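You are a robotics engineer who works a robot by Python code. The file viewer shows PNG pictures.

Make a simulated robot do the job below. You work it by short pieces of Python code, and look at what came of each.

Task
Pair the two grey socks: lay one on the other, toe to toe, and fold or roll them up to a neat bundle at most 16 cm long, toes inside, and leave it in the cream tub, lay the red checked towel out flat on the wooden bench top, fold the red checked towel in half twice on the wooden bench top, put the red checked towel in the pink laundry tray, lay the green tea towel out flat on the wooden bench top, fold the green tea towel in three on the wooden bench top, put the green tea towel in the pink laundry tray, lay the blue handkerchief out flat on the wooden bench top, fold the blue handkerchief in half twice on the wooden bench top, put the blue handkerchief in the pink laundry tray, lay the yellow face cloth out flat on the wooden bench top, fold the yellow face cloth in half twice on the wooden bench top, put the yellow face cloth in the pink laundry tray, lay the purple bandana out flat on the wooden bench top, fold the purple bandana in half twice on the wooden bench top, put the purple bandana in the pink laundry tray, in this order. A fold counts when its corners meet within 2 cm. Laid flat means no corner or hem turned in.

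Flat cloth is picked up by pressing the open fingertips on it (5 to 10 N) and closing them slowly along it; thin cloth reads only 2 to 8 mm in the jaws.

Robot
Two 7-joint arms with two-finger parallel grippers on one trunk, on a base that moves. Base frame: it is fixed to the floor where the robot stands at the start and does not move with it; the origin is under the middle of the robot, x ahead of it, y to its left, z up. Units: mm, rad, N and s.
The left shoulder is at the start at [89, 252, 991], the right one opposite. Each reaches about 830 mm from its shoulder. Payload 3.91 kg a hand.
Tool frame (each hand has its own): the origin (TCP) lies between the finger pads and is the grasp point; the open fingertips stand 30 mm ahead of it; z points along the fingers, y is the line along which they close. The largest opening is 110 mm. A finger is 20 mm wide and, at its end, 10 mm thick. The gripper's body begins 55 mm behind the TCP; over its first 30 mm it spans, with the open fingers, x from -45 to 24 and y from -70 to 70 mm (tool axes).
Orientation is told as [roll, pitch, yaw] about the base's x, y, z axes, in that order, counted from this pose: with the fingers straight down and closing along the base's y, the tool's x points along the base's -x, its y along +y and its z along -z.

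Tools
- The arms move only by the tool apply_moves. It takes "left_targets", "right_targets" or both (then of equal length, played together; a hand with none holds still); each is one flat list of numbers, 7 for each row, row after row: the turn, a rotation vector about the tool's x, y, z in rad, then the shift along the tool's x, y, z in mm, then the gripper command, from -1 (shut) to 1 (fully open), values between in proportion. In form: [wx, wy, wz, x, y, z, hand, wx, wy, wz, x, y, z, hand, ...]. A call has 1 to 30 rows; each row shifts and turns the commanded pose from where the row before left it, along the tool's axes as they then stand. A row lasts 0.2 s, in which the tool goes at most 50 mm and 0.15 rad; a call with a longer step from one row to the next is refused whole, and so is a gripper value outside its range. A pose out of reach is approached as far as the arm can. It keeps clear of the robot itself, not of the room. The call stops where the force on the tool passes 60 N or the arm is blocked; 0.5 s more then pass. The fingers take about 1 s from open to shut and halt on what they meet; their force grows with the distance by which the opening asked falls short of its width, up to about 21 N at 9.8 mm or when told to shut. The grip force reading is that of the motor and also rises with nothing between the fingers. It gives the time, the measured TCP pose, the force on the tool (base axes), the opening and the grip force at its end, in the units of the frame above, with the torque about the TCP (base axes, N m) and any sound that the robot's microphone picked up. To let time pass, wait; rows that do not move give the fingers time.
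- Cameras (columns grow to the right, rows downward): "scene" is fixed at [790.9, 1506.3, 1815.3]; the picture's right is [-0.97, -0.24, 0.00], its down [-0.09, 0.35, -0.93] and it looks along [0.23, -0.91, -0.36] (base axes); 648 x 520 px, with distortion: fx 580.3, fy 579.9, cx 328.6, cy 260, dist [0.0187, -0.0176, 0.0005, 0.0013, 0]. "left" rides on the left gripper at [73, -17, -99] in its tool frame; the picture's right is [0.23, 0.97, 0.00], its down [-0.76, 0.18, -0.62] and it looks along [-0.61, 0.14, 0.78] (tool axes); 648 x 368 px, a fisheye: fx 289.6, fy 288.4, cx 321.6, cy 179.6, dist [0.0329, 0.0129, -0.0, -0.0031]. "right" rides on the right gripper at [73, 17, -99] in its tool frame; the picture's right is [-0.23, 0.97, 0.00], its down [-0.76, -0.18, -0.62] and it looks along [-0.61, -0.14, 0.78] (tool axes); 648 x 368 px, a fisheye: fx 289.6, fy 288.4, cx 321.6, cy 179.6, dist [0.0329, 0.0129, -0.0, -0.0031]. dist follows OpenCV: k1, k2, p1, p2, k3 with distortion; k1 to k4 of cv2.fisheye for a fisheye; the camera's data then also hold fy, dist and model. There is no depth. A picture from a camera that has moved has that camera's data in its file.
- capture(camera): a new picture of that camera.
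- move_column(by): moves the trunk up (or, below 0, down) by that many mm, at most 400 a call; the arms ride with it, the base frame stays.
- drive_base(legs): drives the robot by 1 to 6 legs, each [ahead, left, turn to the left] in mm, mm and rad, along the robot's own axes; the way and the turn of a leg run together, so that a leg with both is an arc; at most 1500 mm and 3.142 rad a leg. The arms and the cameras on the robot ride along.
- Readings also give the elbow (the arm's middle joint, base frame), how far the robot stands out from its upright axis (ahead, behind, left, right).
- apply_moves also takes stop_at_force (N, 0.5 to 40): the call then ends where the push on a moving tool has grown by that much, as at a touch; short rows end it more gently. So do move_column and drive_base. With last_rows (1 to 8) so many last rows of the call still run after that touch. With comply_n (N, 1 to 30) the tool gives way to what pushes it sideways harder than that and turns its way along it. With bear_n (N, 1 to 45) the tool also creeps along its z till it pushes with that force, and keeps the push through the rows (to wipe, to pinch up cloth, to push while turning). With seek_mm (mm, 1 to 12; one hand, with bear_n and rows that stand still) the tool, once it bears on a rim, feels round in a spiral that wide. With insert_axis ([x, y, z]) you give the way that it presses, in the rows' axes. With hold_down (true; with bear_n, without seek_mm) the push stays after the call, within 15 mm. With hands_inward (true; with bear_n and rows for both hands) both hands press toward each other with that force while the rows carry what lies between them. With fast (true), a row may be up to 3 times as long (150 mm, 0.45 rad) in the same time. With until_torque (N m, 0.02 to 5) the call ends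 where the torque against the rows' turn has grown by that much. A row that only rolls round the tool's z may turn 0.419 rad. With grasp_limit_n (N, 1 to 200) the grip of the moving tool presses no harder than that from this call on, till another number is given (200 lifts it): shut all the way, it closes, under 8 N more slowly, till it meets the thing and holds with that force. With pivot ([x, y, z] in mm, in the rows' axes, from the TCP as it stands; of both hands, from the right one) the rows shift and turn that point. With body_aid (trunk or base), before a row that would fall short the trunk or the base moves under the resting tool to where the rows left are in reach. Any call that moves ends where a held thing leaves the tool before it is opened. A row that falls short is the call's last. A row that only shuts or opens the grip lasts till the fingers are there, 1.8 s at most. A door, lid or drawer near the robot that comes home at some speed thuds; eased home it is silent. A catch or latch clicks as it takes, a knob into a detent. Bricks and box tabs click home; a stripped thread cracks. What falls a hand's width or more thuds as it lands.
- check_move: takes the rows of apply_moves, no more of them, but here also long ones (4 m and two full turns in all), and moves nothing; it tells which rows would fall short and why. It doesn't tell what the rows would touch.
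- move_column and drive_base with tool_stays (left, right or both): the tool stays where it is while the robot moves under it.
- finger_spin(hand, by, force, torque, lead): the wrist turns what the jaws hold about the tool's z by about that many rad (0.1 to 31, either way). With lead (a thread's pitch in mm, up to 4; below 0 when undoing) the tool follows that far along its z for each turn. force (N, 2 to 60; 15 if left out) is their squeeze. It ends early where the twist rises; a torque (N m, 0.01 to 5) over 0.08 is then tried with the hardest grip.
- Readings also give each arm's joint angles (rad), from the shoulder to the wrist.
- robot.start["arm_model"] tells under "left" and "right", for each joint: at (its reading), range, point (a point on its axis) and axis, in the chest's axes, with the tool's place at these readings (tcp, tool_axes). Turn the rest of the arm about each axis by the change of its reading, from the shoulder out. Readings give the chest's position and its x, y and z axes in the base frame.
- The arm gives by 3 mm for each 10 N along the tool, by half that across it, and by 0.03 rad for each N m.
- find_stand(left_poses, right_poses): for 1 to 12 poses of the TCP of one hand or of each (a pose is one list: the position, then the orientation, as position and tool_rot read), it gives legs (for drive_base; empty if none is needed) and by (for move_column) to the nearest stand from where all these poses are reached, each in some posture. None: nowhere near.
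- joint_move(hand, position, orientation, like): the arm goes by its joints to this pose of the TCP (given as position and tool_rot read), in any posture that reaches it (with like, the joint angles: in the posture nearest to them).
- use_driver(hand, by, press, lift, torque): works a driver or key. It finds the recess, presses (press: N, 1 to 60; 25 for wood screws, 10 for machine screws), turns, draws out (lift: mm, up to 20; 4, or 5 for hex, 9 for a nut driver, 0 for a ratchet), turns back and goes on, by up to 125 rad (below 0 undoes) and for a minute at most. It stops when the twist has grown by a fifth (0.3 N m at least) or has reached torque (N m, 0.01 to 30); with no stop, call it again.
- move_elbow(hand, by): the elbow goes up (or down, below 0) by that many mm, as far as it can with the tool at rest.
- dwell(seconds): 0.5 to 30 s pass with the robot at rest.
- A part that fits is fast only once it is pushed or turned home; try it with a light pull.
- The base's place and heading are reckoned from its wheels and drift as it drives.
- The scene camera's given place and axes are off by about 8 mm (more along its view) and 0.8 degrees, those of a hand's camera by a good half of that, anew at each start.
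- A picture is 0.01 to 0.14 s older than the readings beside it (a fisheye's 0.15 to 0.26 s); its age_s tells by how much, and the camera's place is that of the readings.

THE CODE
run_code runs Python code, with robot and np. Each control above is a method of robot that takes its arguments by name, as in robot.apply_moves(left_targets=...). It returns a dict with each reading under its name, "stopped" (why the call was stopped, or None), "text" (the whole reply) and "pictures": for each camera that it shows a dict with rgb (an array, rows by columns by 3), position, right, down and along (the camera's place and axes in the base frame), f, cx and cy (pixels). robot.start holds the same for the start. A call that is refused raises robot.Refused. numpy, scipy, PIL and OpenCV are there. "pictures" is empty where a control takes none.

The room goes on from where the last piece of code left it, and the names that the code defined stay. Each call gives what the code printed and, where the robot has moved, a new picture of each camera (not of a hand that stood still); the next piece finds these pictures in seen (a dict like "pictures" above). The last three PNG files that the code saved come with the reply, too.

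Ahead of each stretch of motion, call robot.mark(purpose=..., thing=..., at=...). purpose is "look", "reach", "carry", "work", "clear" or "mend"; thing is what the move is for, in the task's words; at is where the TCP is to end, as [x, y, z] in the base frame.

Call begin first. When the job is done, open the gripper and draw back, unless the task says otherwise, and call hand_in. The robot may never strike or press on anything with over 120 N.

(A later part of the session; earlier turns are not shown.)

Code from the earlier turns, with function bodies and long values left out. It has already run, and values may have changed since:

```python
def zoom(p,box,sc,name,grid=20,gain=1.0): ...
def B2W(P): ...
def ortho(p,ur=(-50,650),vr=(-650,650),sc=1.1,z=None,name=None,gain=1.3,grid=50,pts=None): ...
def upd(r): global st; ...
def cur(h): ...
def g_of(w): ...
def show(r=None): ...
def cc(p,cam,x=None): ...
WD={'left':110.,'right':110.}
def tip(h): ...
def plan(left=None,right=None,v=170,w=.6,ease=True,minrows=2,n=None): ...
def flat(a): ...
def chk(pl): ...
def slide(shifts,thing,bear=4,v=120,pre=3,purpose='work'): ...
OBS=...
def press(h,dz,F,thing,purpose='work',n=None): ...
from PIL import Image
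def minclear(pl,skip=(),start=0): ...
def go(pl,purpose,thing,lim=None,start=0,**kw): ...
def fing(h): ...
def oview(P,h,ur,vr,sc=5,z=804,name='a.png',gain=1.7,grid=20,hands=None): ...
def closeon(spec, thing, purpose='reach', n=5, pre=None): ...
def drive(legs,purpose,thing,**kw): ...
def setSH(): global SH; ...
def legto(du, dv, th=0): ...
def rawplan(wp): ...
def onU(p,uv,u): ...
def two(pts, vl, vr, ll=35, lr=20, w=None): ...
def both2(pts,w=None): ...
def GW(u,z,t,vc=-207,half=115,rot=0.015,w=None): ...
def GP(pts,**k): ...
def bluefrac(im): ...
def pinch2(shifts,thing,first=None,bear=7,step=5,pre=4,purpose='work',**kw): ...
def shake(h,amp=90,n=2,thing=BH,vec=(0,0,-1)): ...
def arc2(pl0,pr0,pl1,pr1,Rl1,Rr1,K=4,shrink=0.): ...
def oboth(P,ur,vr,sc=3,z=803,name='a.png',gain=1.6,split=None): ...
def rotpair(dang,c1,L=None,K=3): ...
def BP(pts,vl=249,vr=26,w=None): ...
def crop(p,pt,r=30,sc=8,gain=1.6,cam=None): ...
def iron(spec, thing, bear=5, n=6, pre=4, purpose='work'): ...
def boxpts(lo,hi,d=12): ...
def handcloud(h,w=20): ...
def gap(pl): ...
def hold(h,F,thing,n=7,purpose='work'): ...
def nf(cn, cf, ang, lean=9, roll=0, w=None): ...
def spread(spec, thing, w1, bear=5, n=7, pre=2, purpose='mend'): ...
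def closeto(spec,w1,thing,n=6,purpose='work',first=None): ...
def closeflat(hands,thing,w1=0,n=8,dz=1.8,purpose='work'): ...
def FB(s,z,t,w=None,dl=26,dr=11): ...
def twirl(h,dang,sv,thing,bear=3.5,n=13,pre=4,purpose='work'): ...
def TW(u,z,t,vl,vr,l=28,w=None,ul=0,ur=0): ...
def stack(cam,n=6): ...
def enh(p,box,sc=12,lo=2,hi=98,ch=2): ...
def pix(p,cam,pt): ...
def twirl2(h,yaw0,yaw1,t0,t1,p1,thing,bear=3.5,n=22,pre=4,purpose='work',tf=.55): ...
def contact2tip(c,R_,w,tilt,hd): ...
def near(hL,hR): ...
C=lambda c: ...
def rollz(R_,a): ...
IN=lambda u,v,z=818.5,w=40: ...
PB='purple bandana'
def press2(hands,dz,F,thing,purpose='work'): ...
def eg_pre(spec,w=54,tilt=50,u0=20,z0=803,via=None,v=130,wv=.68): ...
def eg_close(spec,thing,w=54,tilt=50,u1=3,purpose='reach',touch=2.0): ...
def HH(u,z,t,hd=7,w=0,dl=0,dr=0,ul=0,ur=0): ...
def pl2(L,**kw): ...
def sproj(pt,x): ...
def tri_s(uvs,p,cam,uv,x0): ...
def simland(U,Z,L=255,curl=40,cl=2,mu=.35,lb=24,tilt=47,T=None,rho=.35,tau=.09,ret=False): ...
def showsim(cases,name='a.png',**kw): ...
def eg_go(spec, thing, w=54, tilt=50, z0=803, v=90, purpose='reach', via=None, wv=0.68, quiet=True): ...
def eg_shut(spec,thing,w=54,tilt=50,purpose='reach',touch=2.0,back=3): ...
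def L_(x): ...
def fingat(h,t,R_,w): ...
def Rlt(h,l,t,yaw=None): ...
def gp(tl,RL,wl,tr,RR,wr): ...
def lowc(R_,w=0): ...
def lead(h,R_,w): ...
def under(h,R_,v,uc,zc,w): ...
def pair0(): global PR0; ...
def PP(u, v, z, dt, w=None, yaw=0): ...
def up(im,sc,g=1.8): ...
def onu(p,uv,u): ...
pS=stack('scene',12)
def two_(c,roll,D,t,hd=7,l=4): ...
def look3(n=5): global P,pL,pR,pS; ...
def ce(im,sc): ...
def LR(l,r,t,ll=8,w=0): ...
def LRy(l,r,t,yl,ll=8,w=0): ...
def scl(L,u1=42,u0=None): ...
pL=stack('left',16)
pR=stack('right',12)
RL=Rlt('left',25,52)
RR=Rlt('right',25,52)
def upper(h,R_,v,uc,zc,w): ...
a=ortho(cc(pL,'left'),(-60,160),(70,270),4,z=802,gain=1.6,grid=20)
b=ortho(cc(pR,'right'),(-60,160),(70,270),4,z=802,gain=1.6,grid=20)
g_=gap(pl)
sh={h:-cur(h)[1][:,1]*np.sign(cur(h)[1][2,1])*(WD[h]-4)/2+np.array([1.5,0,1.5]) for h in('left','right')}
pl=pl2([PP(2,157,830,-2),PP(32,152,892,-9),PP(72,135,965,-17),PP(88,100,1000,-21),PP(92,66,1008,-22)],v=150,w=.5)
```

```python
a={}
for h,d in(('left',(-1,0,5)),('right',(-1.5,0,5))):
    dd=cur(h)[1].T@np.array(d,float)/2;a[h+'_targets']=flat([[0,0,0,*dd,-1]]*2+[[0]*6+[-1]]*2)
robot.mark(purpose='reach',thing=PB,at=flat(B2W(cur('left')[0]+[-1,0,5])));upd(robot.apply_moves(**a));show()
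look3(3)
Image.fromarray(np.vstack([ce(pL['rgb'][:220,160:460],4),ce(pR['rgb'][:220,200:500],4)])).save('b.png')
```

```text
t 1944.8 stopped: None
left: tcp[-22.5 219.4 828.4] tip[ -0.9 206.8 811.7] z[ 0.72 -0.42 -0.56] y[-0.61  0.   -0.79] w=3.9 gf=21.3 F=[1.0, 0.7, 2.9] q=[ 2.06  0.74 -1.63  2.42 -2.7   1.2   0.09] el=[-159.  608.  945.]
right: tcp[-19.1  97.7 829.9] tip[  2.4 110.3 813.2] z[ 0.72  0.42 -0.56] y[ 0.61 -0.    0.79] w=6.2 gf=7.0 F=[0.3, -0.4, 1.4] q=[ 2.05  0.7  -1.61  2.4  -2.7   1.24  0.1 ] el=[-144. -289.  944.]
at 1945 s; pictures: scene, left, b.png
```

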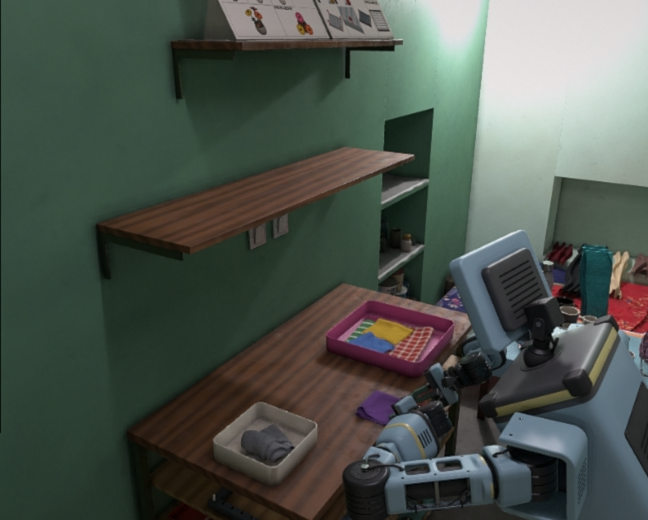

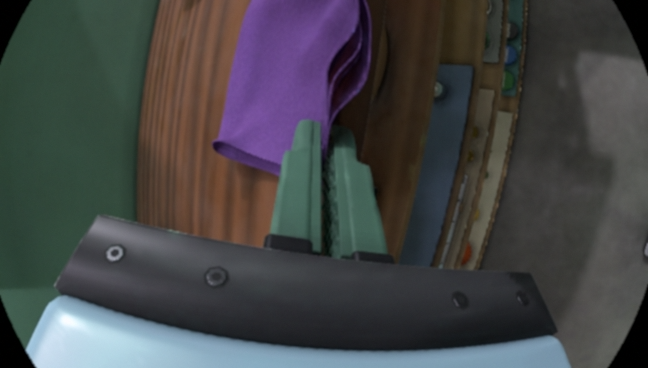

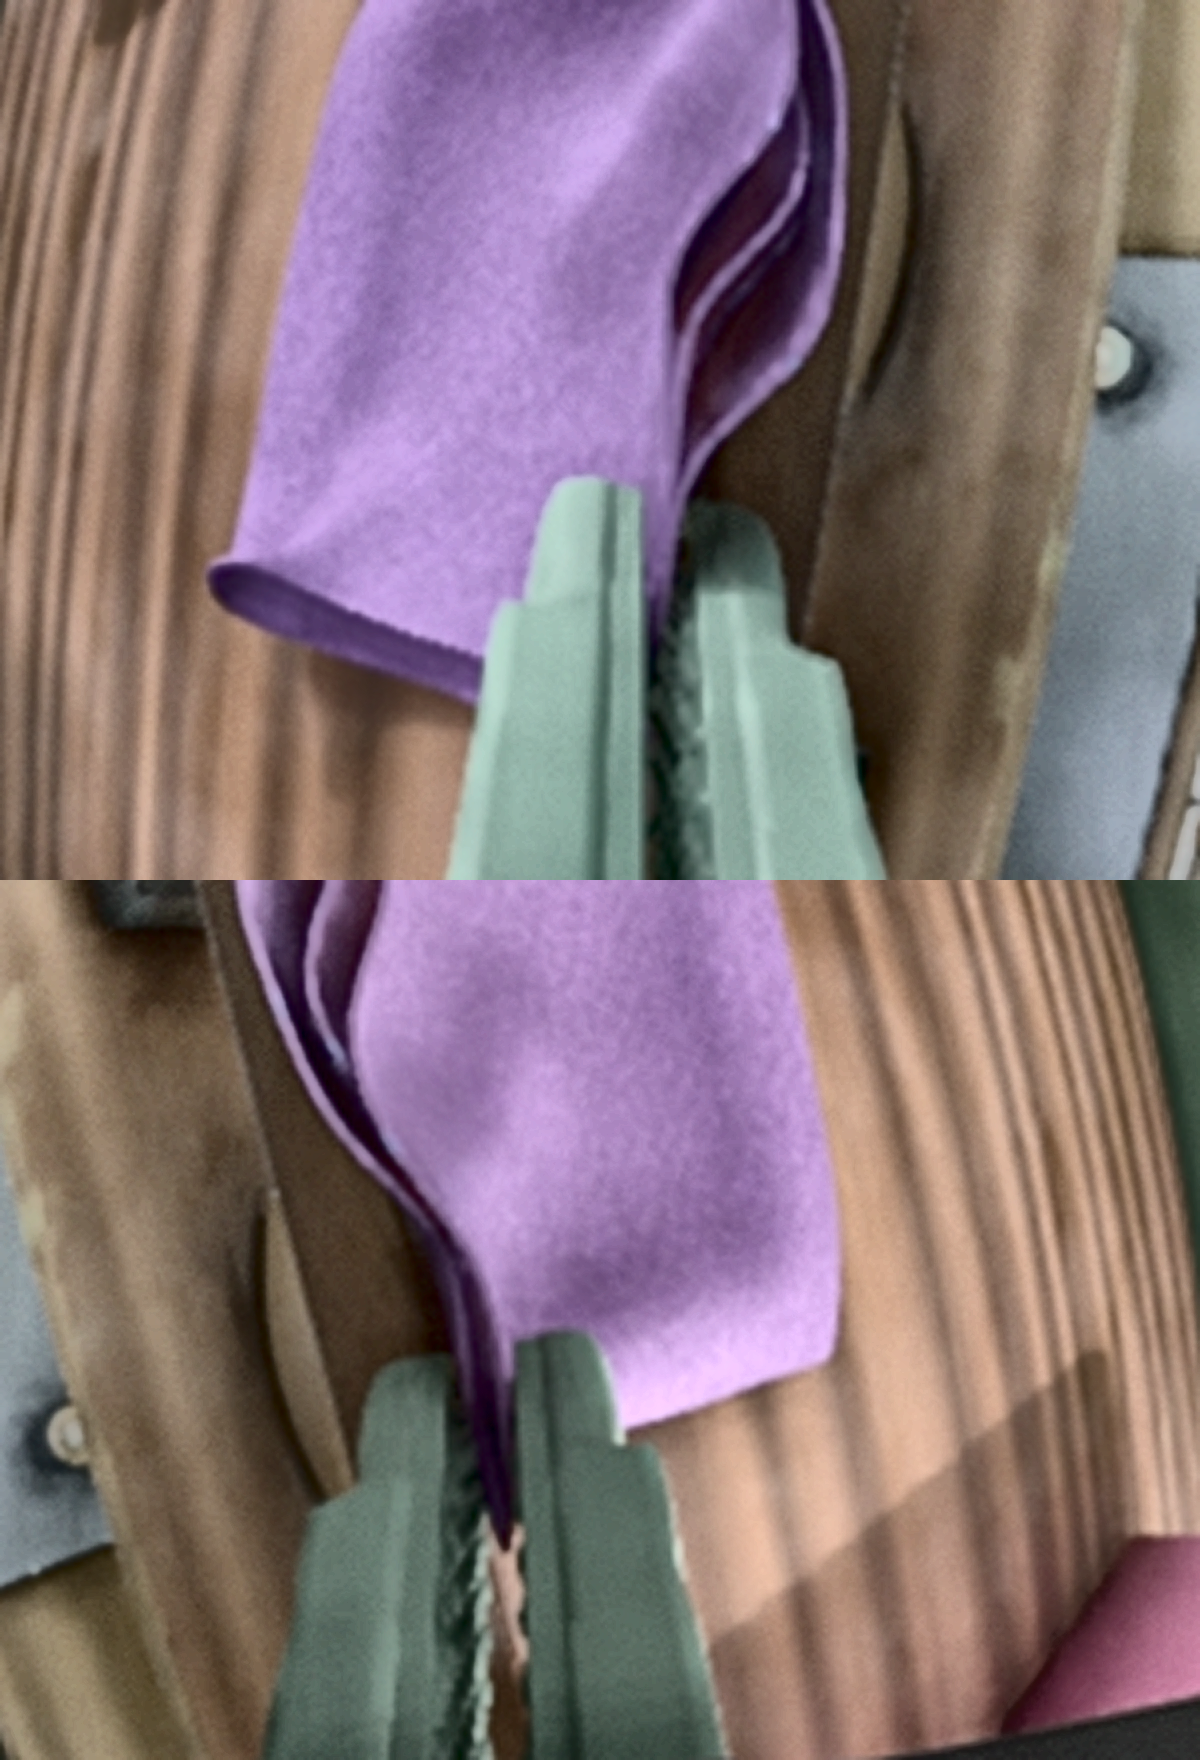

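```python
a={}
for h,d,gs in(('left',(-1,0,7),[-1]*5),('right',(-2,0,7),[g_of(9),g_of(6),-1,-1,-1])):
    dd=cur(h)[1].T@np.array(d,float)/2
    a[h+'_targets']=flat([[0,0,0,*(dd if i<2 else dd*0),g] for i,g in enumerate(gs)])
robot.mark(purpose='reach',thing=PB,at=flat(B2W(cur('right')[0]+[-2,0,7])));upd(robot.apply_moves(**a));show()
look3(3)
Image.fromarray(np.vstack([ce(pL['rgb'][:220,160:460],4),ce(pR['rgb'][:220,200:500],4)])).save('b.png')
```

```text
t 1946.4 stopped: None
left: tcp[-23.9 217.9 834.3] tip[ -2.5 205.3 817.5] z[ 0.71 -0.42 -0.56] y[-0.62  0.   -0.79] w=3.3 gf=21.0 F=[-0.3, 0.5, -0.2] q=[ 2.08  0.74 -1.62  2.43 -2.67  1.22  0.09] el=[-156.  608.  950.]
right: tcp[-20.9  96.3 838.7] tip[  0.6 108.9 822. ] z[ 0.71  0.42 -0.56] y[0.61 0.   0.79] w=4.6 gf=20.8 F=[-0.2, 0.1, -0.8] q=[ 2.09  0.7  -1.61  2.41 -2.67  1.25  0.11] el=[-140. -295.  951.]
at 1946 s; pictures: scene, right, left, b.png
```

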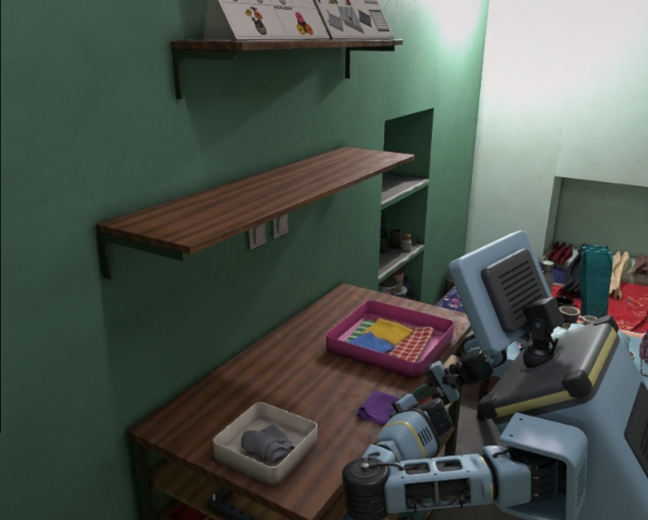

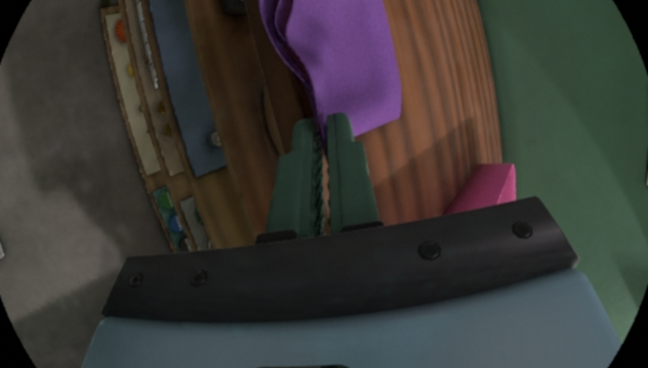

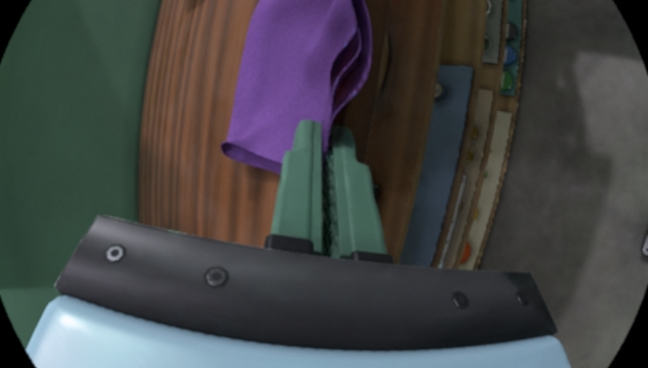

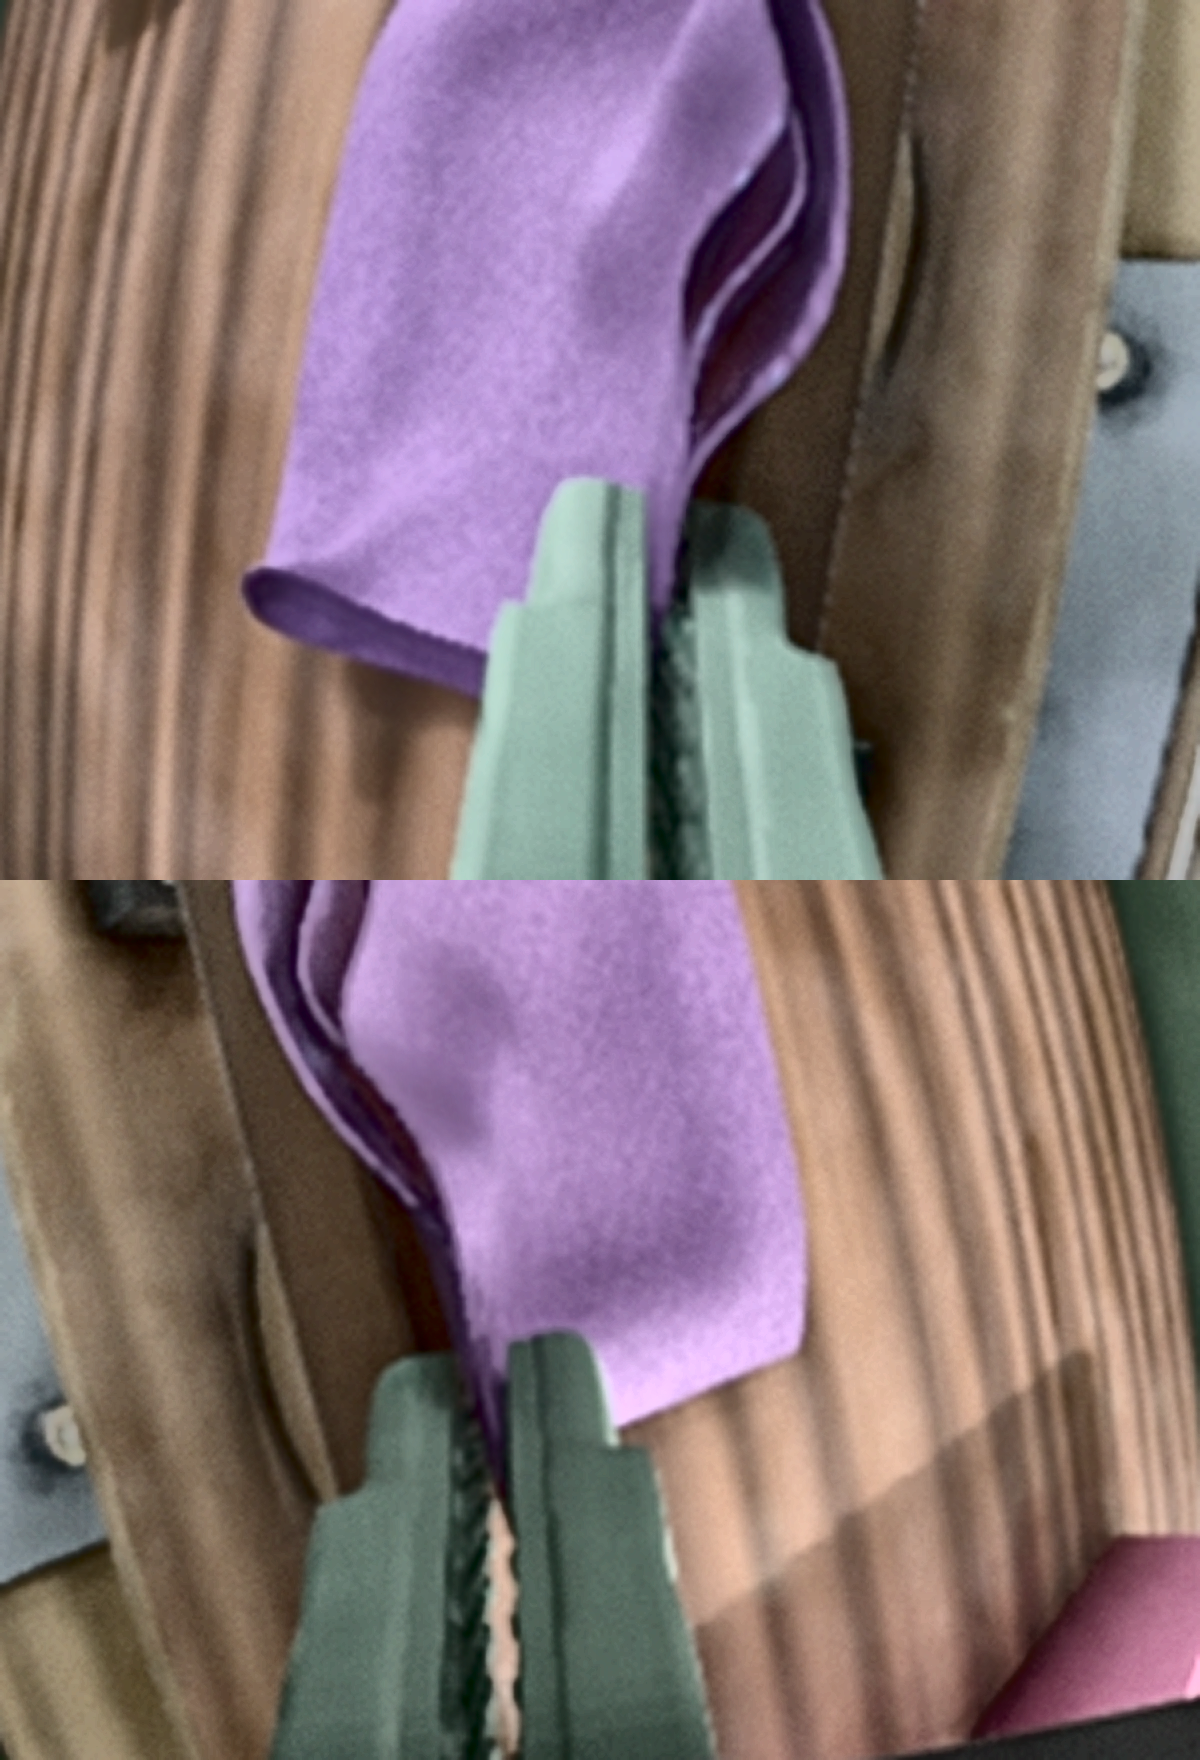

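```python
pair0()
PR0['right']=(PR0['right'][0]+[0,0,-4],PR0['right'][1])
pl=pl2([PP(8,157,842,-3),PP(36,152,896,-9),PP(72,135,965,-17),PP(88,102,1002,-21),PP(92,68,1010,-22)],v=150,w=.5)
print(gap(pl));go(pl,'carry',PB,lim=dict(ftip=-8))
look3(3)
Image.fromarray(np.vstack([ce(pL['rgb'][:220,200:500],4),ce(pR['rgb'][:220,160:460],4)])).save('b.png')
zoom(pS,(330,290,450,410),7,'c.png',gain=1.9,grid=10)
```

```text
[17, 16, 16, 16, 16, 16, 16, 16, 16, 16]
{'l.reach': 486, 'l.ftip': 14.1, 'r.reach': 449, 'r.ftip': 16.9}
rows 10
t 1948.9 stopped: None
left: tcp[  78.8  130.1 1033.2] tip[  92.4  117.4 1009.7] z[ 0.45 -0.42 -0.78] y[-0.86  0.   -0.5 ] w=3.3 gf=21.2 F=[0.1, -0.6, 0.7] q=[ 2.51  0.34 -1.38  1.59 -1.62  1.28 -0.37] el=[-110.  487. 1087.]
right: tcp[  78.9    7.6 1031.8] tip[  92.7   20.1 1008.2] z[ 0.46  0.42 -0.79] y[ 0.86 -0.    0.5 ] w=4.6 gf=20.9 F=[0.1, 0.4, 0.0] q=[ 2.45  0.76 -1.31  1.78 -1.51  1.32 -0.61] el=[-165. -311. 1060.]
at 1949 s; pictures: scene, right, left, b.png, c.png
```

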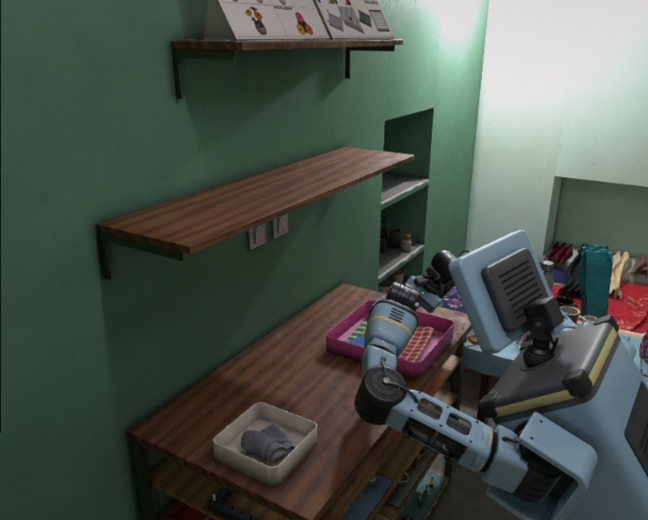

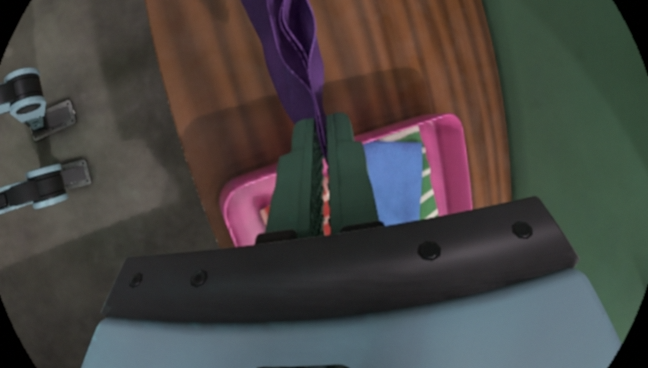

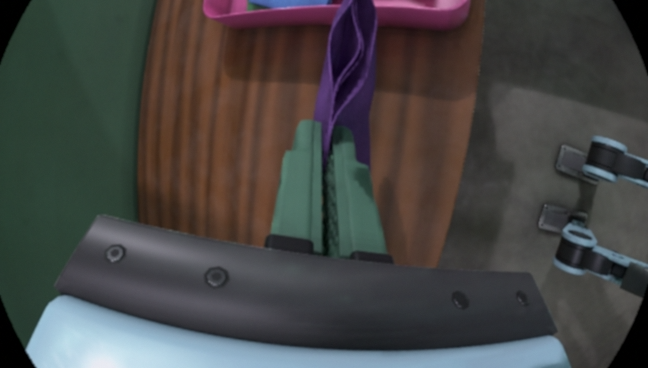

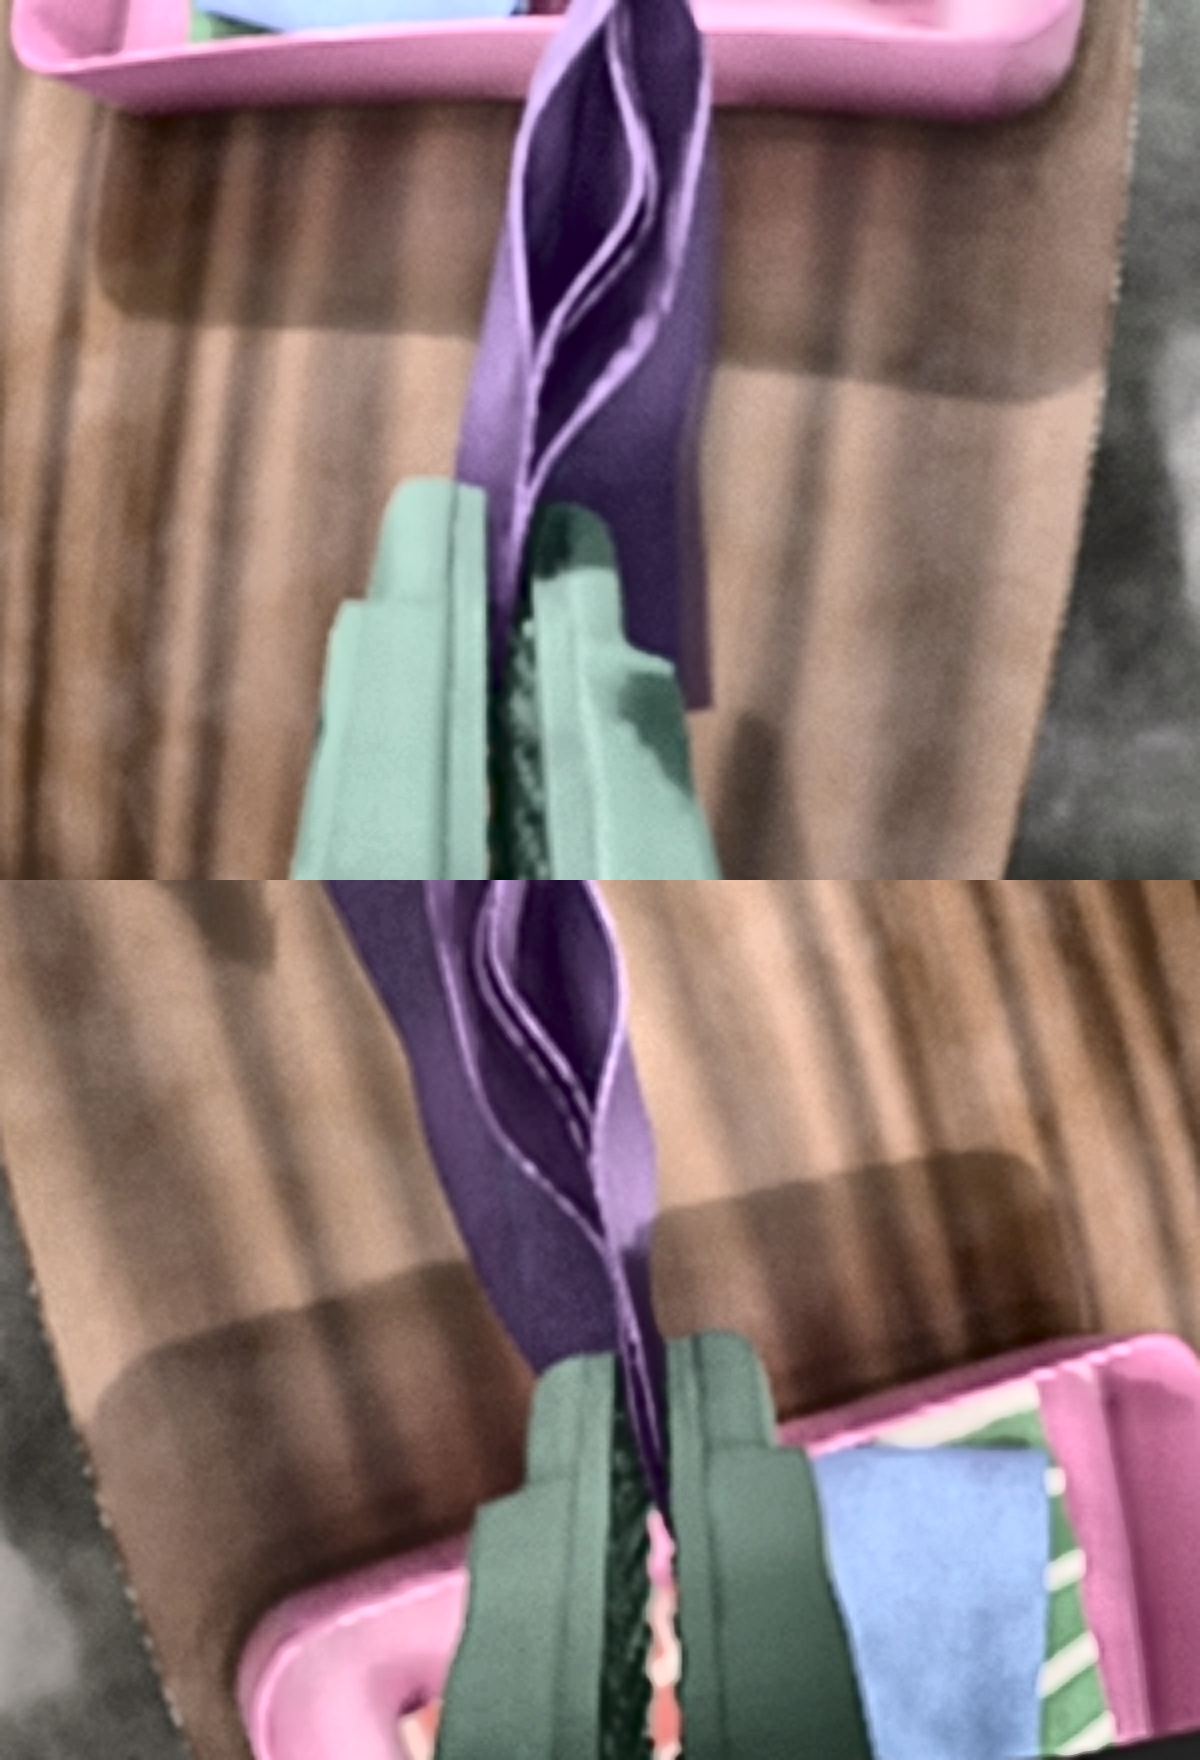

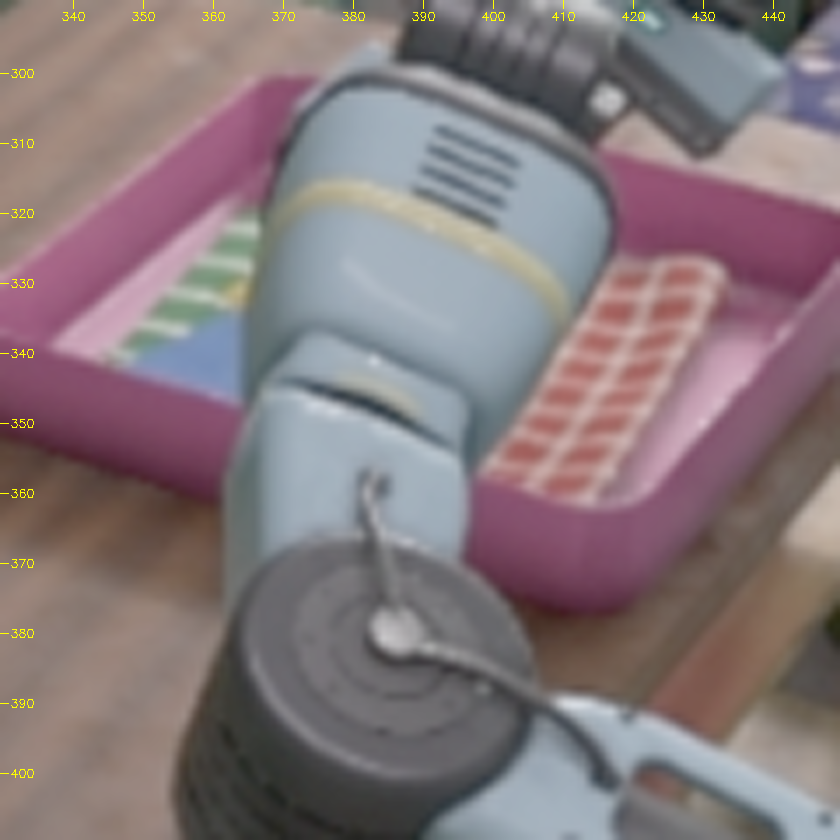

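```python
import inspect
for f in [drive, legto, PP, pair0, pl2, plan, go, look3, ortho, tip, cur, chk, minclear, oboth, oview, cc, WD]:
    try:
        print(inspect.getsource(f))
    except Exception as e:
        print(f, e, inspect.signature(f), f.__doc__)
print(cur('left')[0], cur('right')[0])
```

```text
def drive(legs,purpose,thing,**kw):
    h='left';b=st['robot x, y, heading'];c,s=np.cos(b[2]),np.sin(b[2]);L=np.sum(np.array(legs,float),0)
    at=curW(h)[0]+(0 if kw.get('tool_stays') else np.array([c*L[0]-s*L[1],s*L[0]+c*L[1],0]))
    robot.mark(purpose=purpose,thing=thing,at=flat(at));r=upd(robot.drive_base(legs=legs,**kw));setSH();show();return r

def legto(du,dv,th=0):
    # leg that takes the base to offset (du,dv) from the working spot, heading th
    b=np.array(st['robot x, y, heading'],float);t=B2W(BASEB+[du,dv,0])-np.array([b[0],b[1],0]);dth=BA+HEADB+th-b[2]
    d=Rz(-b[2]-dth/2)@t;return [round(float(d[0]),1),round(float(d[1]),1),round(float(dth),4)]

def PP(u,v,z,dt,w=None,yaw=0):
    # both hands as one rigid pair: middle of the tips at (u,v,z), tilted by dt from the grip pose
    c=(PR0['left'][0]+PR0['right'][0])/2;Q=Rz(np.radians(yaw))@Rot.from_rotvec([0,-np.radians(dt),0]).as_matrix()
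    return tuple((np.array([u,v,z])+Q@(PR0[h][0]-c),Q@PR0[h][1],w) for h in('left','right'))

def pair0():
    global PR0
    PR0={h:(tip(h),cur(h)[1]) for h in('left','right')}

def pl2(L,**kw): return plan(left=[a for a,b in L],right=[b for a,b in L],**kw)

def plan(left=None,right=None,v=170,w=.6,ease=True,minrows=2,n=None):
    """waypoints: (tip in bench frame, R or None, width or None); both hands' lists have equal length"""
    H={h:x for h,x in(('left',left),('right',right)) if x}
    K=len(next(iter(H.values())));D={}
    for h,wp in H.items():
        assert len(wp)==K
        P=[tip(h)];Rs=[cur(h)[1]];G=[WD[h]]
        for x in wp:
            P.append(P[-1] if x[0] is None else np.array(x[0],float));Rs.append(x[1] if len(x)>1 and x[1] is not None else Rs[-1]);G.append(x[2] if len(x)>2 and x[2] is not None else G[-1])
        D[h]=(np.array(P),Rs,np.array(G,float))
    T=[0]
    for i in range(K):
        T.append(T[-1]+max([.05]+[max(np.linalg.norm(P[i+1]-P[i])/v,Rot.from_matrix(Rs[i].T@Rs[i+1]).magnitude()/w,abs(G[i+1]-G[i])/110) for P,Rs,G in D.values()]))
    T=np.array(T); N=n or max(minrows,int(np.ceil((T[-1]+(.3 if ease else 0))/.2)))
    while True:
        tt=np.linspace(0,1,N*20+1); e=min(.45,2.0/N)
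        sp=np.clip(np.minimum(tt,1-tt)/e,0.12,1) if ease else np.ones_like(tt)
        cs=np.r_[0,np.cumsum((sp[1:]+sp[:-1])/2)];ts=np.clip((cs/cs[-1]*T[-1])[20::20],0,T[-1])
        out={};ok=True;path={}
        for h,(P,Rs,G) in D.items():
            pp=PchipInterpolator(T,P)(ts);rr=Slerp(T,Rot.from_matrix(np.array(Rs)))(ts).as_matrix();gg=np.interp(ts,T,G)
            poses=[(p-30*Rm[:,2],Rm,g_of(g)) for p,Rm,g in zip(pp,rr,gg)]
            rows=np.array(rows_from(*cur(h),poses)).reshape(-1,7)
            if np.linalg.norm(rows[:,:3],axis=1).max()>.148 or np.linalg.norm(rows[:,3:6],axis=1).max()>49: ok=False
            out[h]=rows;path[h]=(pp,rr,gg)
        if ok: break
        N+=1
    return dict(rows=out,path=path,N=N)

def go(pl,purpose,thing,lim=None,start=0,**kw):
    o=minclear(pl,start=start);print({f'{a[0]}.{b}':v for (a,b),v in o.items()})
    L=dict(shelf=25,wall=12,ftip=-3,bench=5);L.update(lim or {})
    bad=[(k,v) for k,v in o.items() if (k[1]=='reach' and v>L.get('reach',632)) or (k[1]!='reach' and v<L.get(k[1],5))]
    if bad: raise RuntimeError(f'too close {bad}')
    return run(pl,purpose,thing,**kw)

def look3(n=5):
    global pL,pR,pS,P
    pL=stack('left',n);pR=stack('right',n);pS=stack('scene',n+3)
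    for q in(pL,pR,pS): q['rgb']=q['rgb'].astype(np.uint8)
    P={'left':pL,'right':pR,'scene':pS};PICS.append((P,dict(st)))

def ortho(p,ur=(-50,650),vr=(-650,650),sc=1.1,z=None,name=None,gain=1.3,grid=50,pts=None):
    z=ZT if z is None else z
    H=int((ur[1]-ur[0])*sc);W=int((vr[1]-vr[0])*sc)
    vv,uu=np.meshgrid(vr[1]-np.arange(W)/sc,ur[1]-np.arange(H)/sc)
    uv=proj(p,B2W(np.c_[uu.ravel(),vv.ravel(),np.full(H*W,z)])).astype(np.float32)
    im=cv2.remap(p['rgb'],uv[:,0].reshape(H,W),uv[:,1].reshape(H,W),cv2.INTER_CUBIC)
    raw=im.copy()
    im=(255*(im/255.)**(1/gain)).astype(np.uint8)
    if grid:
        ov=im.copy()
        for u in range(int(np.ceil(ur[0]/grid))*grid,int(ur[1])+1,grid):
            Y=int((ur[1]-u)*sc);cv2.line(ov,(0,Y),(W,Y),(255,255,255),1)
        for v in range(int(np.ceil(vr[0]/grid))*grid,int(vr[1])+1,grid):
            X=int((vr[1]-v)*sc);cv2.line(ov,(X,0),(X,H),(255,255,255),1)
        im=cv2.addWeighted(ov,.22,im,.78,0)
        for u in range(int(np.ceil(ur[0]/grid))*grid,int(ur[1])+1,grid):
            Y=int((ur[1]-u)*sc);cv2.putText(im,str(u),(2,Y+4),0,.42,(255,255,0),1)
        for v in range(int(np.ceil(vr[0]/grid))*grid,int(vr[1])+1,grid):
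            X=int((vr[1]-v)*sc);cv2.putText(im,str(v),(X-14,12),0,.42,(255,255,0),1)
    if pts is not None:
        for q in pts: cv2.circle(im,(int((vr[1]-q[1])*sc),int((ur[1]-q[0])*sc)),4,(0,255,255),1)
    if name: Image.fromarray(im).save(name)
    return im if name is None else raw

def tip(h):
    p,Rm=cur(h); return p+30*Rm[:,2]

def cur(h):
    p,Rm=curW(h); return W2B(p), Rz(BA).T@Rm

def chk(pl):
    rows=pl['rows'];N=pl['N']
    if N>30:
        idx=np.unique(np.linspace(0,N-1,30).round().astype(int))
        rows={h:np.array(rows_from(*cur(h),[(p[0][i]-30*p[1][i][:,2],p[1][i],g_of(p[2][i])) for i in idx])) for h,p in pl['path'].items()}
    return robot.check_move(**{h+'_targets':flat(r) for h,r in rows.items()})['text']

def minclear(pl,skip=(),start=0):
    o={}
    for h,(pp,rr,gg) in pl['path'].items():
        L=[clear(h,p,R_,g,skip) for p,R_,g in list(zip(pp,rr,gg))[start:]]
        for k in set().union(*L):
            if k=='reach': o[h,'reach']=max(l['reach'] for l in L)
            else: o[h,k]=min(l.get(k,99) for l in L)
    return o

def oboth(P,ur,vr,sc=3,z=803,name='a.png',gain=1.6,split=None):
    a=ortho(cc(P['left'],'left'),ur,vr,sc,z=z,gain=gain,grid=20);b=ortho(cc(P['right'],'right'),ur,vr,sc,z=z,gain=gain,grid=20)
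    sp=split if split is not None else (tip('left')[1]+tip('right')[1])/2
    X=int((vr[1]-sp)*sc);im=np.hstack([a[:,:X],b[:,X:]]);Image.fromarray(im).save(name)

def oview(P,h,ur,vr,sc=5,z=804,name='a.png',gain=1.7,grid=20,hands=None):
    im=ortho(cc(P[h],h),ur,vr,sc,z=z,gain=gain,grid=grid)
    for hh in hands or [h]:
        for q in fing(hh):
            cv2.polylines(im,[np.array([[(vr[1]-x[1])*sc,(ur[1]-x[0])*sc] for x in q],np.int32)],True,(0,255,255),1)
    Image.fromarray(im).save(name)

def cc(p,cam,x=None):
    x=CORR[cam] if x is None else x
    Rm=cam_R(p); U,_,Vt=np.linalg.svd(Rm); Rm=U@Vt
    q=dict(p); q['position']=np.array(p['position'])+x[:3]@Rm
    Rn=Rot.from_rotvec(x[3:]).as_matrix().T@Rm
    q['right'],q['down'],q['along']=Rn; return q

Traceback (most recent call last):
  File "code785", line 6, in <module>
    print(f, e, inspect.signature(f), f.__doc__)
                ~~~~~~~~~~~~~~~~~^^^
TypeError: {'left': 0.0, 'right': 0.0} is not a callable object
at 1949 s; pictures: none, as the robot has not moved
```

```python
show()
print(tip('left'),tip('right'), OBS)
look3(3)
Image.fromarray(pS['rgb']).resize((1296,1040),Image.LANCZOS).save('s.png')
Image.fromarray(np.vstack([pL['rgb'],pR['rgb']])).save('a.png')
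```

```text
t 1948.9 stopped: None
left: tcp[  78.8  130.1 1033.2] tip[  92.4  117.4 1009.7] z[ 0.45 -0.42 -0.78] y[-0.86  0.   -0.5 ] w=3.3 gf=21.2 F=[0.1, -0.6, 0.7] q=[ 2.51  0.34 -1.38  1.59 -1.62  1.28 -0.37] el=[-110.  487. 1087.]
right: tcp[  78.9    7.6 1031.8] tip[  92.7   20.1 1008.2] z[ 0.46  0.42 -0.79] y[ 0.86 -0.    0.5 ] w=4.6 gf=20.9 F=[0.1, 0.4, 0.0] q=[ 2.45  0.76 -1.31  1.78 -1.51  1.32 -0.61] el=[-165. -311. 1060.]
[  92.40777187  117.41458889 1009.6704947 ] [  92.66714248   20.0562144  1008.2188681 ] {'tub': ((130, 349, 0), (333, 552, 869)), 'bench': ((10, -590, 0), (612, 590, 801)), 'wall': ((608, -2000, 0), (900, 2000, 3000)), 'shelf': ((311, -700, 1370), (620, 700, 1410)), 'trayL': ((34, -38, 0), (390, -17, 859)), 'trayR': ((30, -374, 0), (390, -358, 859)), 'trayN': ((34, -374, 0), (50, -28, 859)), 'trayF': ((380, -374, 0), (396, -34, 859))}
at 1949 s; pictures: s.png, a.png
```

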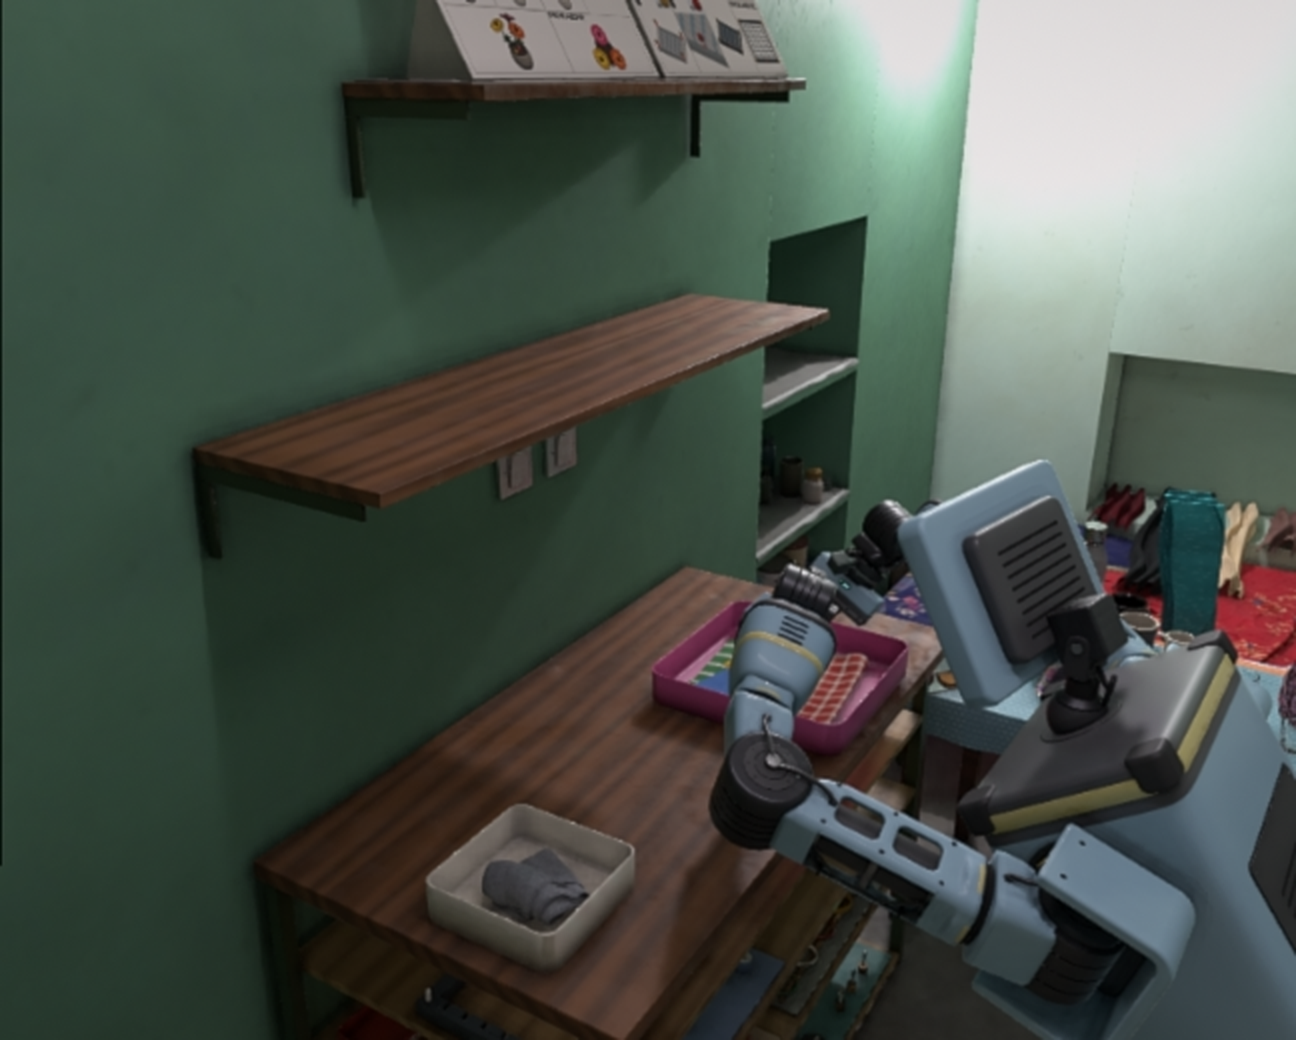

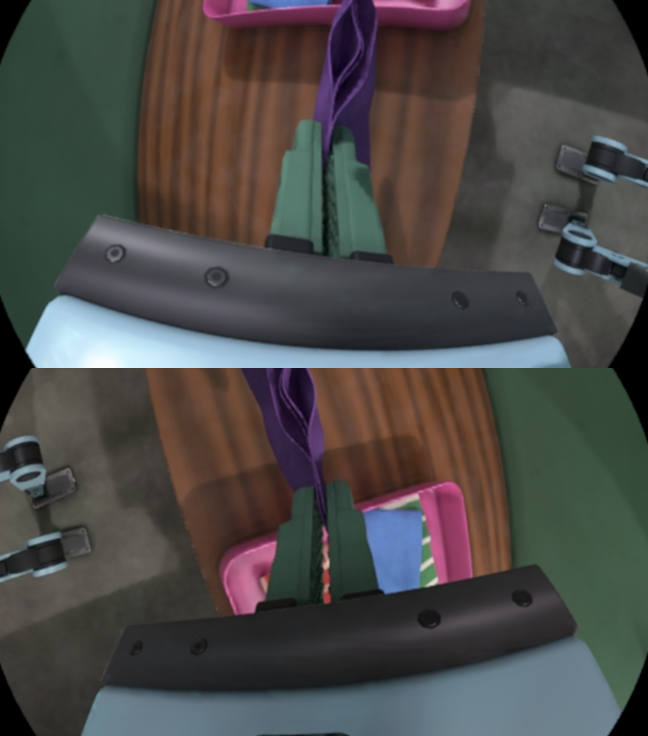

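```python
print(legto(-3,-265))
r=drive([legto(-3,-265)],'carry',PB)
upd(robot.dwell(seconds=1.0))
look3(4)
Image.fromarray(pS['rgb']).resize((1296,1040),Image.LANCZOS).save('s.png')
a=ortho(cc(pL,'left'),(0,450),(-420,40),1.6,z=818,gain=1.6);b=ortho(cc(pR,'right'),(0,450),(-420,40),1.6,z=818,gain=1.6)
Image.fromarray(np.hstack([a,b])).save('a.png')
```

```text
[217.1, -263.1, -0.0024]
base offset [  -4.7 -268.8] heading 0.008 dz -4
t 1952.6 stopped: None
left: tcp[ 295.5 -132.3 1033. ] tip[ 309.1 -144.7 1009.4] z[ 0.46 -0.42 -0.79] y[-0.87 -0.   -0.5 ] w=3.3 gf=21.5 F=[-0.6, -0.1, 0.2] q=[ 2.51  0.34 -1.38  1.59 -1.62  1.28 -0.38] el=[ 107.  222. 1092.]
right: tcp[ 296.5 -255.2 1030.5] tip[ 310.  -242.3 1007. ] z[ 0.45  0.43 -0.78] y[0.87 0.   0.5 ] w=4.6 gf=20.9 F=[0.3, 0.8, 0.0] q=[ 2.45  0.76 -1.31  1.77 -1.51  1.32 -0.61] el=[  55. -577. 1060.]
at 1954 s; pictures: scene, right, left, s.png, a.png
```

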